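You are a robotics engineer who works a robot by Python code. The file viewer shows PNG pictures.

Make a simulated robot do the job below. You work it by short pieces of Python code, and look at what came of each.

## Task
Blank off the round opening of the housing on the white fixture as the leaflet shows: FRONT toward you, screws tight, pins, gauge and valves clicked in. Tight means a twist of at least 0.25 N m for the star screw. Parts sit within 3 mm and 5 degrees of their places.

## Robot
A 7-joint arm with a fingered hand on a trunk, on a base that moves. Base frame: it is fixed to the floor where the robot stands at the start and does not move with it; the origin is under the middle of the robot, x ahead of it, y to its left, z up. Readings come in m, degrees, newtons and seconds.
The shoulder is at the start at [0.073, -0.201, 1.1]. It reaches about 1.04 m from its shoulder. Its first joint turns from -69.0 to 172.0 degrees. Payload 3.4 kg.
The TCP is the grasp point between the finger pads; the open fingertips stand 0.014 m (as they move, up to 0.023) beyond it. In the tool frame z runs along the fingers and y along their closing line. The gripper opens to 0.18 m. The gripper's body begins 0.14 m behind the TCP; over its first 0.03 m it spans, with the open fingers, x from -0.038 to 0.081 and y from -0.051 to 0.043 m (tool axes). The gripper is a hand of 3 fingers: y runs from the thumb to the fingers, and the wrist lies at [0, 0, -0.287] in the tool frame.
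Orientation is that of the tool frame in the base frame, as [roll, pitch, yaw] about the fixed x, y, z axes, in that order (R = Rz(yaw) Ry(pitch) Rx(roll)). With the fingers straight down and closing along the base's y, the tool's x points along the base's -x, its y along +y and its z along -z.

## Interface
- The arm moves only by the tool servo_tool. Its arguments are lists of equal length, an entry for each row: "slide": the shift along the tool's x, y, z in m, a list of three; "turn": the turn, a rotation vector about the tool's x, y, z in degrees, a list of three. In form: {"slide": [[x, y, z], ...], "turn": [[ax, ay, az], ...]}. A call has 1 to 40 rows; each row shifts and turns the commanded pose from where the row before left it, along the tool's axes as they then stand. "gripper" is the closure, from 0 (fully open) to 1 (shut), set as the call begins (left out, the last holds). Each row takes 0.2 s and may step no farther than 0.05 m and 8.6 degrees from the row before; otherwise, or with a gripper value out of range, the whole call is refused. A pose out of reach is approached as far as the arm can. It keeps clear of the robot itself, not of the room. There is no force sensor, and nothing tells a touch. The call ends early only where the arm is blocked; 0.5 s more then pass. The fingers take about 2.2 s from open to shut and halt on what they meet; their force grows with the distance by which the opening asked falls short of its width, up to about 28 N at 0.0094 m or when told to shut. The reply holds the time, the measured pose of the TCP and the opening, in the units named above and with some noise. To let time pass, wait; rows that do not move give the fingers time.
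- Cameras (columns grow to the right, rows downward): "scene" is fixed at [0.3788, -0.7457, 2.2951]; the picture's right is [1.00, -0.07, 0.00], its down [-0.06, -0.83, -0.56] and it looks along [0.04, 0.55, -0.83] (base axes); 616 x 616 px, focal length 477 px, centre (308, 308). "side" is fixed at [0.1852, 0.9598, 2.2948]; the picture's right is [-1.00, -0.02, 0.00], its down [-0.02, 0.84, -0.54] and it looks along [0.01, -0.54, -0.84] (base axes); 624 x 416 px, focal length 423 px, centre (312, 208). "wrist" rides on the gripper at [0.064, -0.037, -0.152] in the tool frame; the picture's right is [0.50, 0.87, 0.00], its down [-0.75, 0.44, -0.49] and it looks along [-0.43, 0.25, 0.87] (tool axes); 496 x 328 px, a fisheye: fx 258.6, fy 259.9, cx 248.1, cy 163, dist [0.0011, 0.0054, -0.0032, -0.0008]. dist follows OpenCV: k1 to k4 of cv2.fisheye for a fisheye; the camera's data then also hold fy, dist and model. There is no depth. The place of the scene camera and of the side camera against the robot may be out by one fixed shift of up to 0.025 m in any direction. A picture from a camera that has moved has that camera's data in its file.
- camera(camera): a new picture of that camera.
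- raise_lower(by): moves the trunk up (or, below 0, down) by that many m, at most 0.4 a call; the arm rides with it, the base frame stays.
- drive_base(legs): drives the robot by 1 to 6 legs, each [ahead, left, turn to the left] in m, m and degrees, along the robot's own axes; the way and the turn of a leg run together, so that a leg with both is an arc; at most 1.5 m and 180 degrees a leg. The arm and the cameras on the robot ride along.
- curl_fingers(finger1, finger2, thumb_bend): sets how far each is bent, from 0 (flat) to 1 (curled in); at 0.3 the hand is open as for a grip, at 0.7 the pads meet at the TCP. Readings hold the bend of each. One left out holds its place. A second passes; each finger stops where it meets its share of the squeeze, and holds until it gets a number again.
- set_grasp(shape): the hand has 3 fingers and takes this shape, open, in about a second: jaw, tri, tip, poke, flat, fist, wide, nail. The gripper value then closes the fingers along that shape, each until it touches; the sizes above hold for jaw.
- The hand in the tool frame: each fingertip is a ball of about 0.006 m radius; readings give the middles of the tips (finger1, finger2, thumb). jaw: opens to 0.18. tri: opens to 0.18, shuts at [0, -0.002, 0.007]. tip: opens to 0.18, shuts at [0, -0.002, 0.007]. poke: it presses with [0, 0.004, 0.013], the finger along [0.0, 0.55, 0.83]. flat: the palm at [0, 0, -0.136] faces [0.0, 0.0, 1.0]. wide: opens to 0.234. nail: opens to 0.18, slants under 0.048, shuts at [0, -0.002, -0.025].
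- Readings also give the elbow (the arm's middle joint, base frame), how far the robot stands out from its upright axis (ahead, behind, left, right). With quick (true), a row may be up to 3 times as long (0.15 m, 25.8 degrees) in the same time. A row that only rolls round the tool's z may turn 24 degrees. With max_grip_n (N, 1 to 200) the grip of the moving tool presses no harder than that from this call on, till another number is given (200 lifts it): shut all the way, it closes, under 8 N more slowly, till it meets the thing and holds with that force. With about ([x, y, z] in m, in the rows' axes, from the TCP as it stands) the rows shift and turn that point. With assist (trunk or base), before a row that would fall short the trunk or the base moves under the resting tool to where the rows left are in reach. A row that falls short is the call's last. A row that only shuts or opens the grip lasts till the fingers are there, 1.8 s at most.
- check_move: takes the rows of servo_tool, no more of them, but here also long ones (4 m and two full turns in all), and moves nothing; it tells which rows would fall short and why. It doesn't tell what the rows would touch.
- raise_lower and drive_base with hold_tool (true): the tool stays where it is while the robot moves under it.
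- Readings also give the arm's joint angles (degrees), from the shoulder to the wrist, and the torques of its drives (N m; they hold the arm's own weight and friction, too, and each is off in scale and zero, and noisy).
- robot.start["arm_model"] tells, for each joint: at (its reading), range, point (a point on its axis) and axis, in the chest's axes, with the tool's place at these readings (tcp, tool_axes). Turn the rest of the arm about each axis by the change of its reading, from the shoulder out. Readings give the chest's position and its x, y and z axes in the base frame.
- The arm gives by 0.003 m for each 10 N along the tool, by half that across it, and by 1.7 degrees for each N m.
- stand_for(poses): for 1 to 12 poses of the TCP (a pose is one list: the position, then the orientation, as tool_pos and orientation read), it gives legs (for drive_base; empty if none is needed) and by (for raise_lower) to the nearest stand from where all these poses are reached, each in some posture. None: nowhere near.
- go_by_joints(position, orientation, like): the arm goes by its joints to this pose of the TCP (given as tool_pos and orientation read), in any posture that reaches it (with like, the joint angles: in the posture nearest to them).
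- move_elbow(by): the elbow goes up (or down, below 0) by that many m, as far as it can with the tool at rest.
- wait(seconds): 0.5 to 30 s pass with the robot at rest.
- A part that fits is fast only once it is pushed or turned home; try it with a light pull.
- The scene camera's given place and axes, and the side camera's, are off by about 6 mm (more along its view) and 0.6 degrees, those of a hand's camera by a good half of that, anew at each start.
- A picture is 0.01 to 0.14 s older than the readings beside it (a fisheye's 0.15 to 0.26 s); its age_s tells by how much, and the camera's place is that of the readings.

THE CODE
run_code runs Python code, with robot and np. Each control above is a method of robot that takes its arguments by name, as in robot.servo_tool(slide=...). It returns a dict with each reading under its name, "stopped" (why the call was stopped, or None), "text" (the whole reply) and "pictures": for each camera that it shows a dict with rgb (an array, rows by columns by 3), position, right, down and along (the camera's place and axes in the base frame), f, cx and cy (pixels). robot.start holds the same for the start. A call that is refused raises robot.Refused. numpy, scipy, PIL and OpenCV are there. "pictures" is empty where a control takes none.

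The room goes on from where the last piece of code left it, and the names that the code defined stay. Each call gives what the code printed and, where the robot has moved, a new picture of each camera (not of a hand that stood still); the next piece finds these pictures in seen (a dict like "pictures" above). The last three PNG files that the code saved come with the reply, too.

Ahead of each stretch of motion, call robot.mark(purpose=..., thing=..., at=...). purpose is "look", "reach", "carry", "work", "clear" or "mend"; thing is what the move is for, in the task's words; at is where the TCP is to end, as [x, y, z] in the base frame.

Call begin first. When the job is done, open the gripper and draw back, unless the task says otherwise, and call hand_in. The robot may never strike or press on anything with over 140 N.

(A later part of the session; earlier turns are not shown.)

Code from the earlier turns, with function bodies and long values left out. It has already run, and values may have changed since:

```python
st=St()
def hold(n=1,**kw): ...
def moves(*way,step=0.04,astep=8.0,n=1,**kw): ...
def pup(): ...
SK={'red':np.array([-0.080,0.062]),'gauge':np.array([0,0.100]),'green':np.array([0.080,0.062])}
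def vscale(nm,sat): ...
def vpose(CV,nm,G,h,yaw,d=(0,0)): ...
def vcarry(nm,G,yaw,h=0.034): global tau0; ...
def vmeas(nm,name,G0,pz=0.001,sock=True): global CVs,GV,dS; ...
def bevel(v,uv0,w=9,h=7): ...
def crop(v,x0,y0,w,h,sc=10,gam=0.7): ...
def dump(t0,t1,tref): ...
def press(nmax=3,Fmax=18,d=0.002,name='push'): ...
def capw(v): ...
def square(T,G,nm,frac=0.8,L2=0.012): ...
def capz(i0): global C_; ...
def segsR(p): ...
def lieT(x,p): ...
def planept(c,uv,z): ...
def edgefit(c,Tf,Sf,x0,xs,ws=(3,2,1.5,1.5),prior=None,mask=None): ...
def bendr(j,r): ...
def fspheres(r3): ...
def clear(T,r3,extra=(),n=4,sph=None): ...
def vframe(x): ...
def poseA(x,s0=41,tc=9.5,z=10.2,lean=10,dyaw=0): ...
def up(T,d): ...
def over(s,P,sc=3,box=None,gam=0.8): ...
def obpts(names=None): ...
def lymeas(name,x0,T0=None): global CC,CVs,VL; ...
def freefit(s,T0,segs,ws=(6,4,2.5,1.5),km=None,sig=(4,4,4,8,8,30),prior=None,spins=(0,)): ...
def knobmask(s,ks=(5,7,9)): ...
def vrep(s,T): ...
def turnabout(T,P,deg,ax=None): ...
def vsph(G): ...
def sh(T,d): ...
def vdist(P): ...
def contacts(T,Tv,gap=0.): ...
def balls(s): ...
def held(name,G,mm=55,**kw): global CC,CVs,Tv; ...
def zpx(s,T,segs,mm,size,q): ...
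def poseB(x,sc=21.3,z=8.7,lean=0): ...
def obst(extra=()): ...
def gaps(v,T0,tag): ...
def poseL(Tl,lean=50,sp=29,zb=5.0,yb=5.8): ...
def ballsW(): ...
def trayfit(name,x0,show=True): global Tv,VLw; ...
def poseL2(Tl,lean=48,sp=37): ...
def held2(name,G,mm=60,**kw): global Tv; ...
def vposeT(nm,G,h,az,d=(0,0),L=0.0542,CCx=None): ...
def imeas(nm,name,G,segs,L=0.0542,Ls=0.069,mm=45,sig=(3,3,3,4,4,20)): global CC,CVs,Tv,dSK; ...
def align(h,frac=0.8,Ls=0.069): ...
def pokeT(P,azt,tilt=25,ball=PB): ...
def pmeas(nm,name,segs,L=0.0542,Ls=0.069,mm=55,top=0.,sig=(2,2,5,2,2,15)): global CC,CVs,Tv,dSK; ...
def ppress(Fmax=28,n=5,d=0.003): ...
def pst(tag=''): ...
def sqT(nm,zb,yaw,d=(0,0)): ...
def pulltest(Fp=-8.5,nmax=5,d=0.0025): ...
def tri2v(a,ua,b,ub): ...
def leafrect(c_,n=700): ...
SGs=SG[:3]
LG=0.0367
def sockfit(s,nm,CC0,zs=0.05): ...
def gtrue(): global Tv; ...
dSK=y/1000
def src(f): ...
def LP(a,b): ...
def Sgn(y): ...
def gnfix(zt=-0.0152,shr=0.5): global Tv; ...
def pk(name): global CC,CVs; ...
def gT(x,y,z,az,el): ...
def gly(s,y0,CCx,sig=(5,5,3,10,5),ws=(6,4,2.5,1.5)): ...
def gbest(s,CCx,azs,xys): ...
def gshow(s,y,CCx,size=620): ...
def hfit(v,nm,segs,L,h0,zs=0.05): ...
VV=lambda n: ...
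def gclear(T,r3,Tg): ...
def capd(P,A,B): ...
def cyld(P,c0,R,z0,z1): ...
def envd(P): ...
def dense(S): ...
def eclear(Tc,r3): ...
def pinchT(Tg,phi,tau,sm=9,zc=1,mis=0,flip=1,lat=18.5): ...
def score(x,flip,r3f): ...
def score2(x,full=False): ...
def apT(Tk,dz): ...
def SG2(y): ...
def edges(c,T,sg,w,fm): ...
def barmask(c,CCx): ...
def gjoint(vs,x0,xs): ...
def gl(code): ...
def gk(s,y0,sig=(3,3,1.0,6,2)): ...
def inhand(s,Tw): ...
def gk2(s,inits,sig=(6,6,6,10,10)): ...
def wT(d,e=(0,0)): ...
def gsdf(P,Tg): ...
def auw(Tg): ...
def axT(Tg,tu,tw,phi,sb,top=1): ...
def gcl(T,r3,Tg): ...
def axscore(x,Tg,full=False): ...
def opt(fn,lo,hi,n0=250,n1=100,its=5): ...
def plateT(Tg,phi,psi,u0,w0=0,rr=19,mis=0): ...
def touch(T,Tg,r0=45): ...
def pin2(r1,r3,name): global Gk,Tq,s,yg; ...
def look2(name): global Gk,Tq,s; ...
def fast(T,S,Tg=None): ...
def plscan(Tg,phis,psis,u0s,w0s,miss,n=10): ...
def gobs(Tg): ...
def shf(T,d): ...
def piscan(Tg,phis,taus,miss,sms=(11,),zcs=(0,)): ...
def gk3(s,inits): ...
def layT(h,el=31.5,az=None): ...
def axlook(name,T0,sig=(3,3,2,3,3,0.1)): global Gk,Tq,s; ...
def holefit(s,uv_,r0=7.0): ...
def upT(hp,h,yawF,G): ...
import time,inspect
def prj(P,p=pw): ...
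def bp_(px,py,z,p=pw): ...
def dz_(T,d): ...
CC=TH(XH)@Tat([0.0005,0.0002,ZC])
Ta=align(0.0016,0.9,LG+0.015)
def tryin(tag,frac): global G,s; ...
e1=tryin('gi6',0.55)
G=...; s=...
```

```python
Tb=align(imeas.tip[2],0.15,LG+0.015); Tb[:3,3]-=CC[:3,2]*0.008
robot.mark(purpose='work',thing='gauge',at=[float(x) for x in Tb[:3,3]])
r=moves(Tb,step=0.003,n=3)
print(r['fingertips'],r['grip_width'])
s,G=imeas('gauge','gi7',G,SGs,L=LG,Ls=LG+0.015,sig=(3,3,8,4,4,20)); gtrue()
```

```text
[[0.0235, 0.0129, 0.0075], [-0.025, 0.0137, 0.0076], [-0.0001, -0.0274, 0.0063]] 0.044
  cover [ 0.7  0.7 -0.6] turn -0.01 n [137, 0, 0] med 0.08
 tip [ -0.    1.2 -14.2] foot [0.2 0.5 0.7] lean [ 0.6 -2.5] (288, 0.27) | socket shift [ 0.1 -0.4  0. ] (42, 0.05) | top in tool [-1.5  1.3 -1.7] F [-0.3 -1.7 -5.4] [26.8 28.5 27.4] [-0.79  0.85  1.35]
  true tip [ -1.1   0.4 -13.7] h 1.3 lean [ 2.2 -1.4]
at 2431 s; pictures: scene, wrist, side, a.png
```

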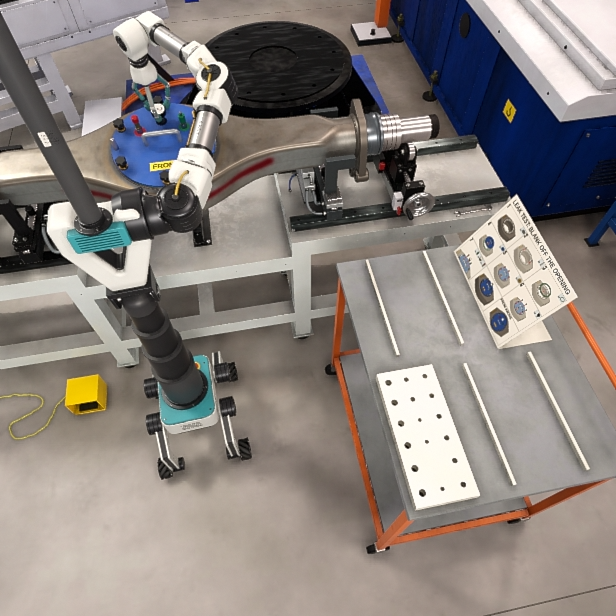

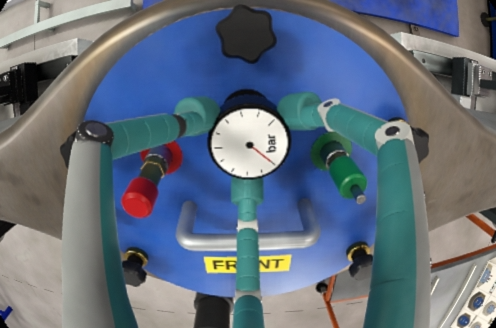

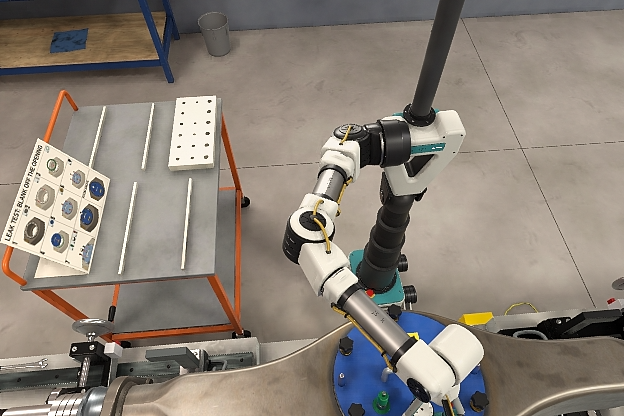

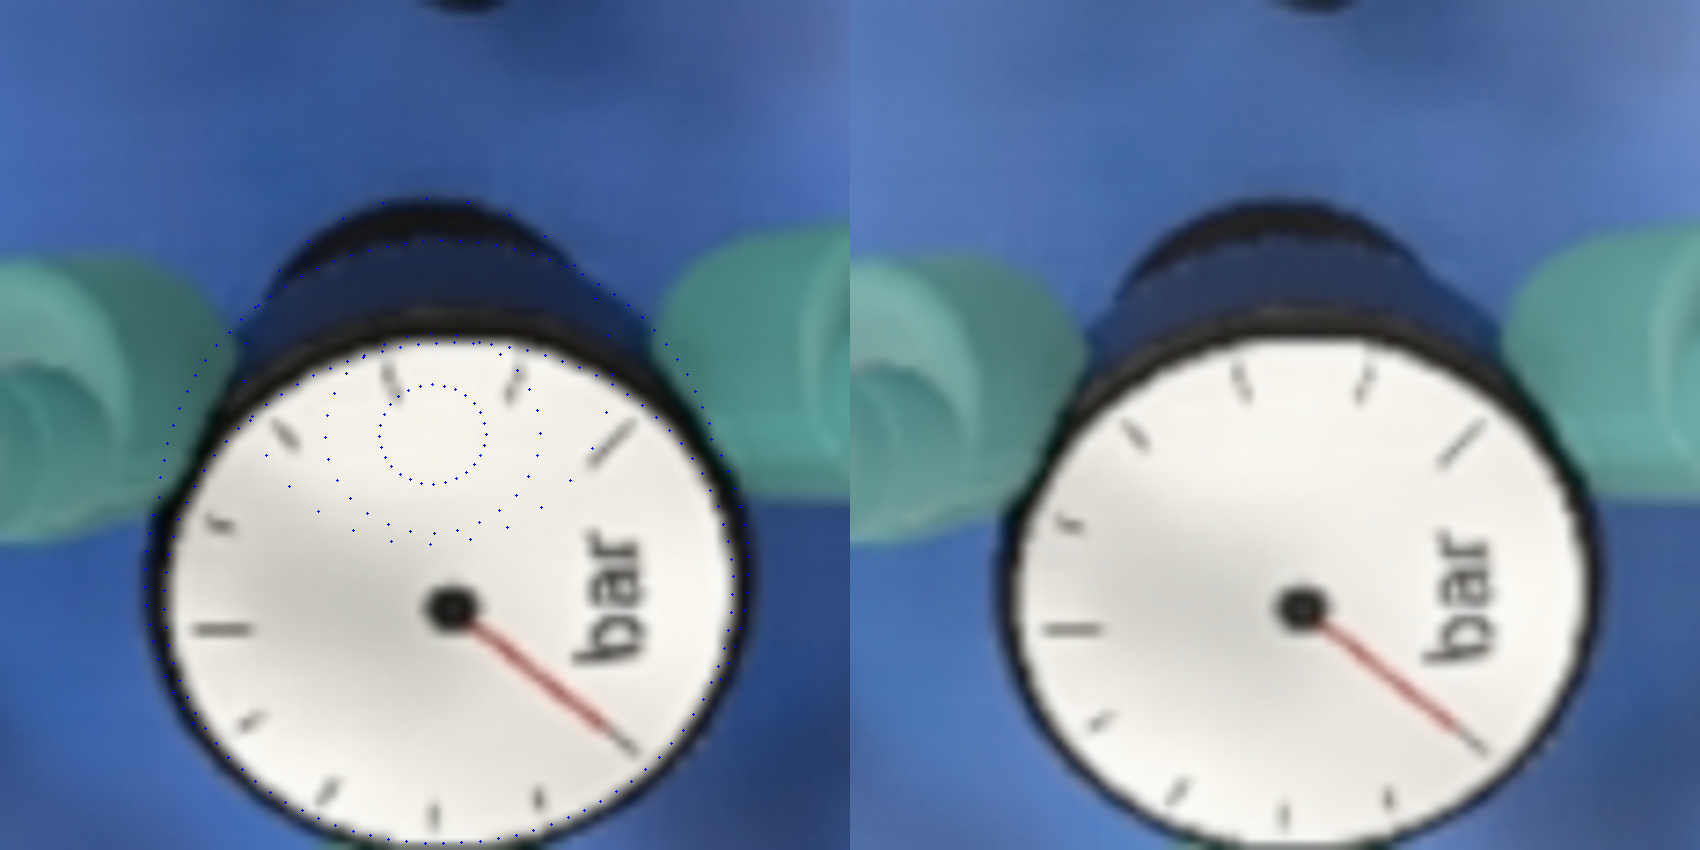

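```python
robot.mark(purpose='clear',thing='gauge',at=[float(x) for x in Tb[:3,3]+CC[:3,2]*0.055])
r=hold(2,gripper=0.66)
s,G=imeas('gauge','gi8',G,SGs,L=LG,Ls=LG+0.015,sig=(3,3,8,4,4,20)); gtrue()
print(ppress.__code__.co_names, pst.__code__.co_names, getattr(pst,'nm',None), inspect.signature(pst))
```

```text
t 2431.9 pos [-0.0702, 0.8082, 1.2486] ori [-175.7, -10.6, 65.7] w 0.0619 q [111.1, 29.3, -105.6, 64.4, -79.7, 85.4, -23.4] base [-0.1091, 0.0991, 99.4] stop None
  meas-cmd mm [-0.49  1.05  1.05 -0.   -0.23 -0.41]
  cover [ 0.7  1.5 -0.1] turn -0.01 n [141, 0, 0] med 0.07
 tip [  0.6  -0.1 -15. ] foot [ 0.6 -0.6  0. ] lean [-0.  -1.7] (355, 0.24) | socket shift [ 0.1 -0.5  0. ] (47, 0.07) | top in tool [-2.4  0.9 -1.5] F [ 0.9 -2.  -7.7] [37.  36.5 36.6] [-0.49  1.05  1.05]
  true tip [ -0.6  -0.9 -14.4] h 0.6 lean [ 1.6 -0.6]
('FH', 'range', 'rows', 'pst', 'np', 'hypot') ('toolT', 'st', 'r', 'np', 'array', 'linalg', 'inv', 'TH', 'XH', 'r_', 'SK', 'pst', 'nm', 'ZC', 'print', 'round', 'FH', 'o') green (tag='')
at 2432 s; pictures: scene, wrist, side, a.png
```

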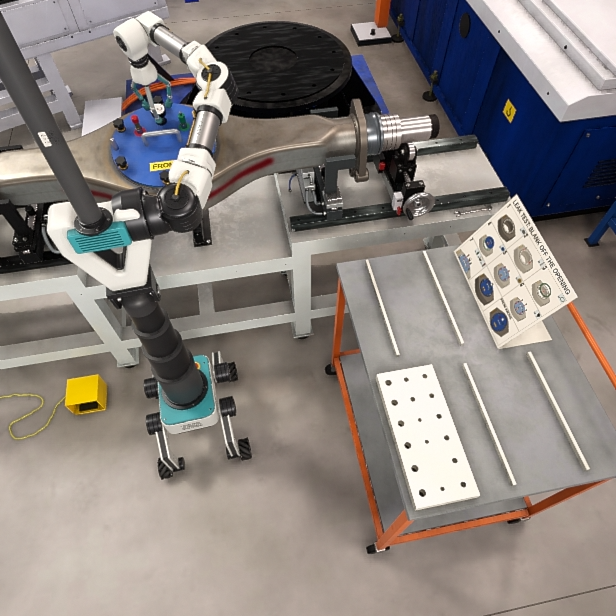

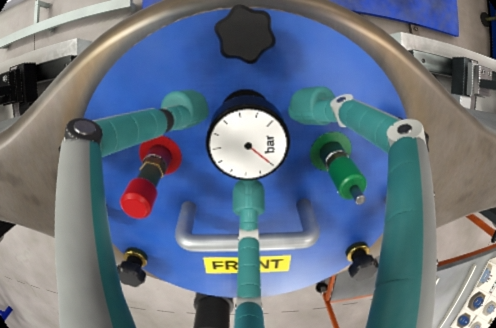

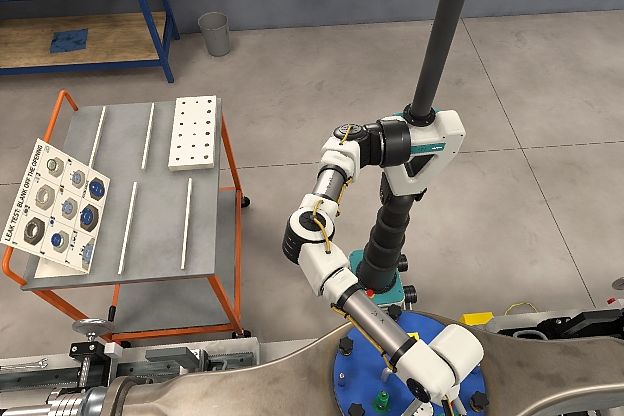

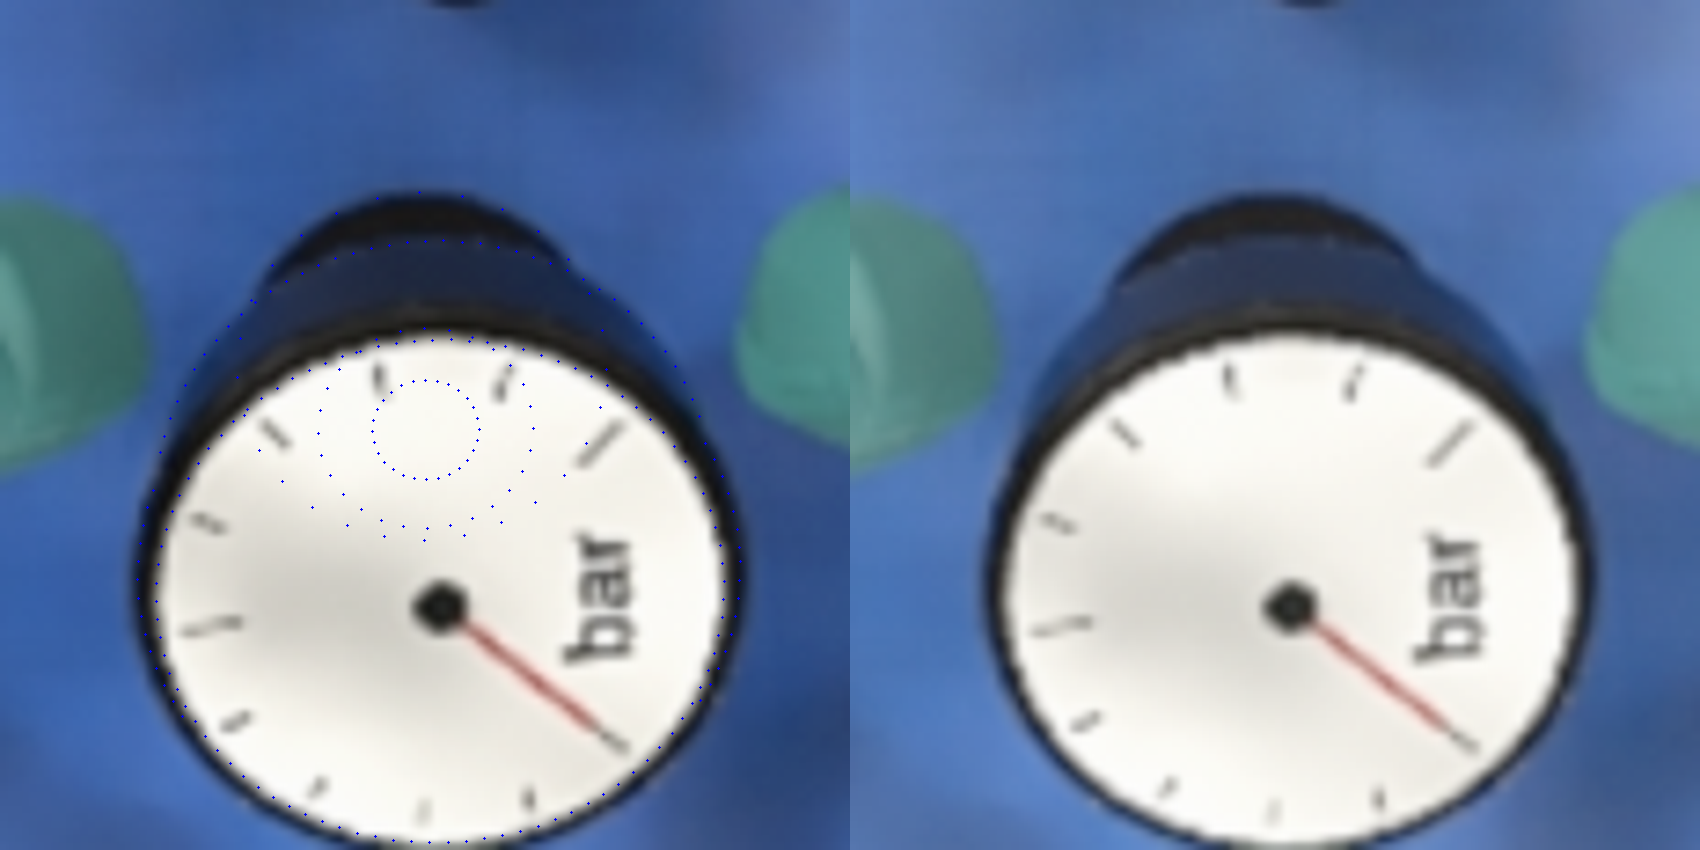

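```python
nn=CC[:3,2].copy()
topW=(CC@np.r_[SK['gauge'],0.018+LG,1])[:3]
r=moves(dz_(Tb,nn*0.055),step=0.02,n=1)
Tp_=pokeT(topW+nn*0.016,150)
robot.mark(purpose='work',thing='gauge',at=[float(x) for x in Tp_[:3,3]])
robot.set_grasp(shape='poke')
r=moves(dz_(Tp_,nn*0.015),Tp_,step=0.015,n=2,max_grip_n=200)
pst.nm='gauge'; pst('before')
ppress(Fmax=21,n=6)
print(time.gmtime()[3:6])
```

```text
before 2436.6 ball [-0.1  3.2 54.1] tip [ 1.  -0.1  7.4] F [ 2.5 -1.8 -2.6]
 2437.5 ball [-0.2  2.5 51.8] tip [ 1.  -0.1  7.4] F [ 2.8 -1.9 -1.4]
 2438.4 ball [-0.8  3.4 46.3] tip [ 1.  -0.1  7.4] F [ 2.3 -1.9 -2.2]
 2439.5 ball [-0.8  1.3 44.2] tip [ 1.  -0.1  7.4] F [ 2.6 -1.9  0.7]
 2440.5 ball [-2.   2.7 44.4] tip [ 0.1 -1.4  8.1] F [ 2.3 -0.7  2.2]
 2441.4 ball [-0.7  1.5 44.4] tip [-0.2  0.3  7. ] F [2.4 0.3 5.6]
 2442.3 ball [-0.6  2.1 44. ] tip [0.3 0.5 7.7] F [ 2.3  0.5 10.1]
(20, 44, 19)
at 2442 s; pictures: scene, wrist, side
```

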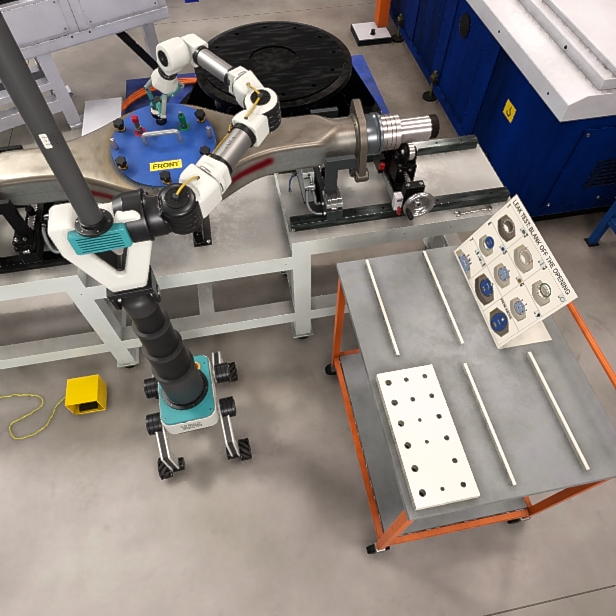

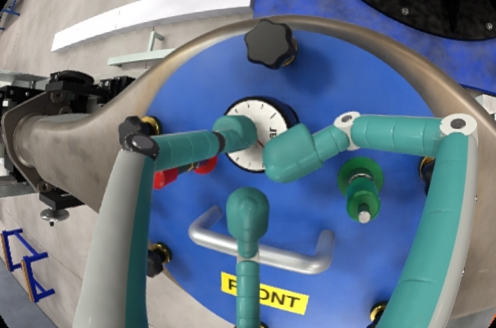

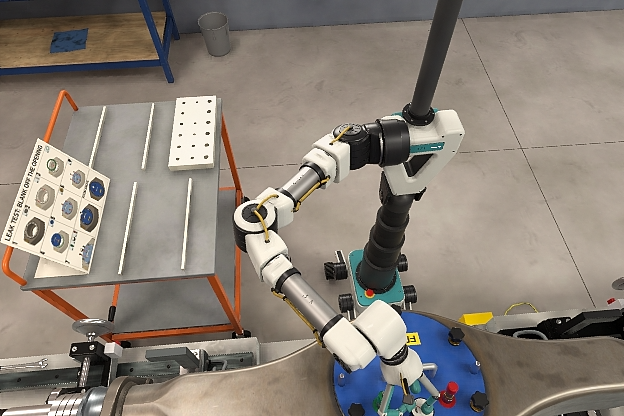

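```python
ppress(Fmax=20,n=3)
Tnow=st['T'].copy() if isinstance(st,dict) else st.T.copy()
Tup=dz_(Tp_,nn*0.10)
Tend=dz_(Tp_,nn*0.10+np.array([0,-0.06,0.05]))
robot.mark(purpose='clear',thing='gauge',at=[float(x) for x in Tend[:3,3]])
r=moves(Tp_,Tup,Tend,step=0.025,n=1)
robot.set_grasp(shape='jaw')
r=hold(1,gripper=0.0)
print(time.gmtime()[3:6])
```

```text
2443.2 ball [-1.1  2.3 44.2] tip [-0.6  0.1  6.6] F [ 3.6  0.6 14.5]
 2444.1 ball [-1.   2.1 44.1] tip [-0.6  0.1  6.6] F [ 3.4  0.9 18.3]
 2445.2 ball [-1.1  2.2 43.7] tip [-0.6  0.1  6.6] F [ 4.6  2.2 22.5]
t 2449.1 pos [-0.0645, 0.7191, 1.4195] ori [-148.6, -10.8, 66.1] w 0.1794 q [120.3, 51.0, -92.6, 89.0, -71.7, 78.0, -18.6] base [-0.1091, 0.0991, 99.4] stop None
  meas-cmd mm [ 0.42  0.95  0.32 -0.04  0.06  0.05]
(20, 45, 12)
at 2449 s; pictures: scene, wrist, side
```

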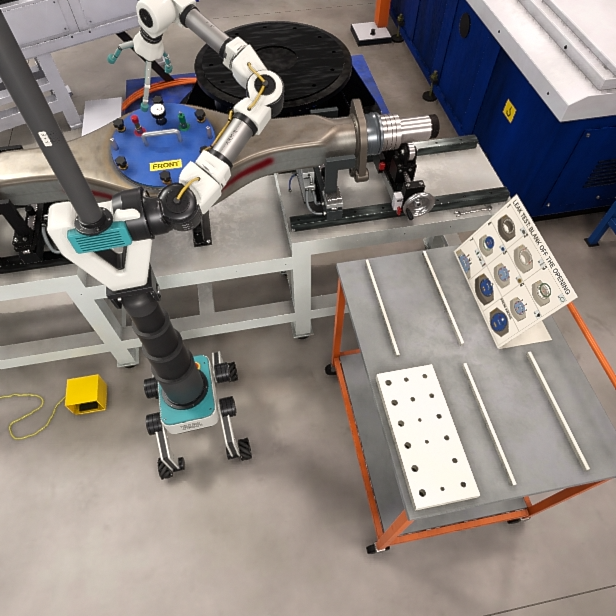

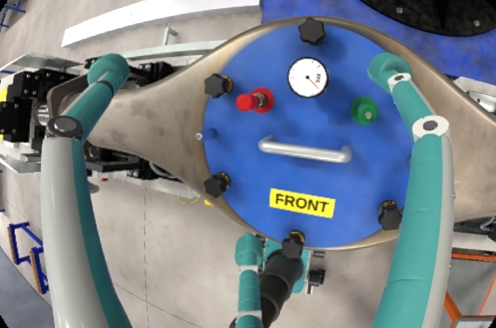

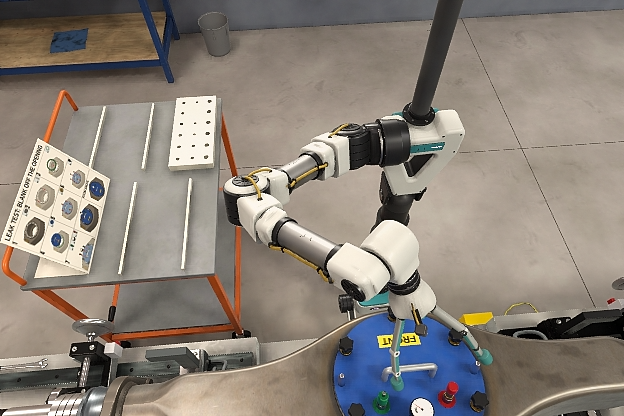

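Request:
hand_in()

```text
Handed in.
```

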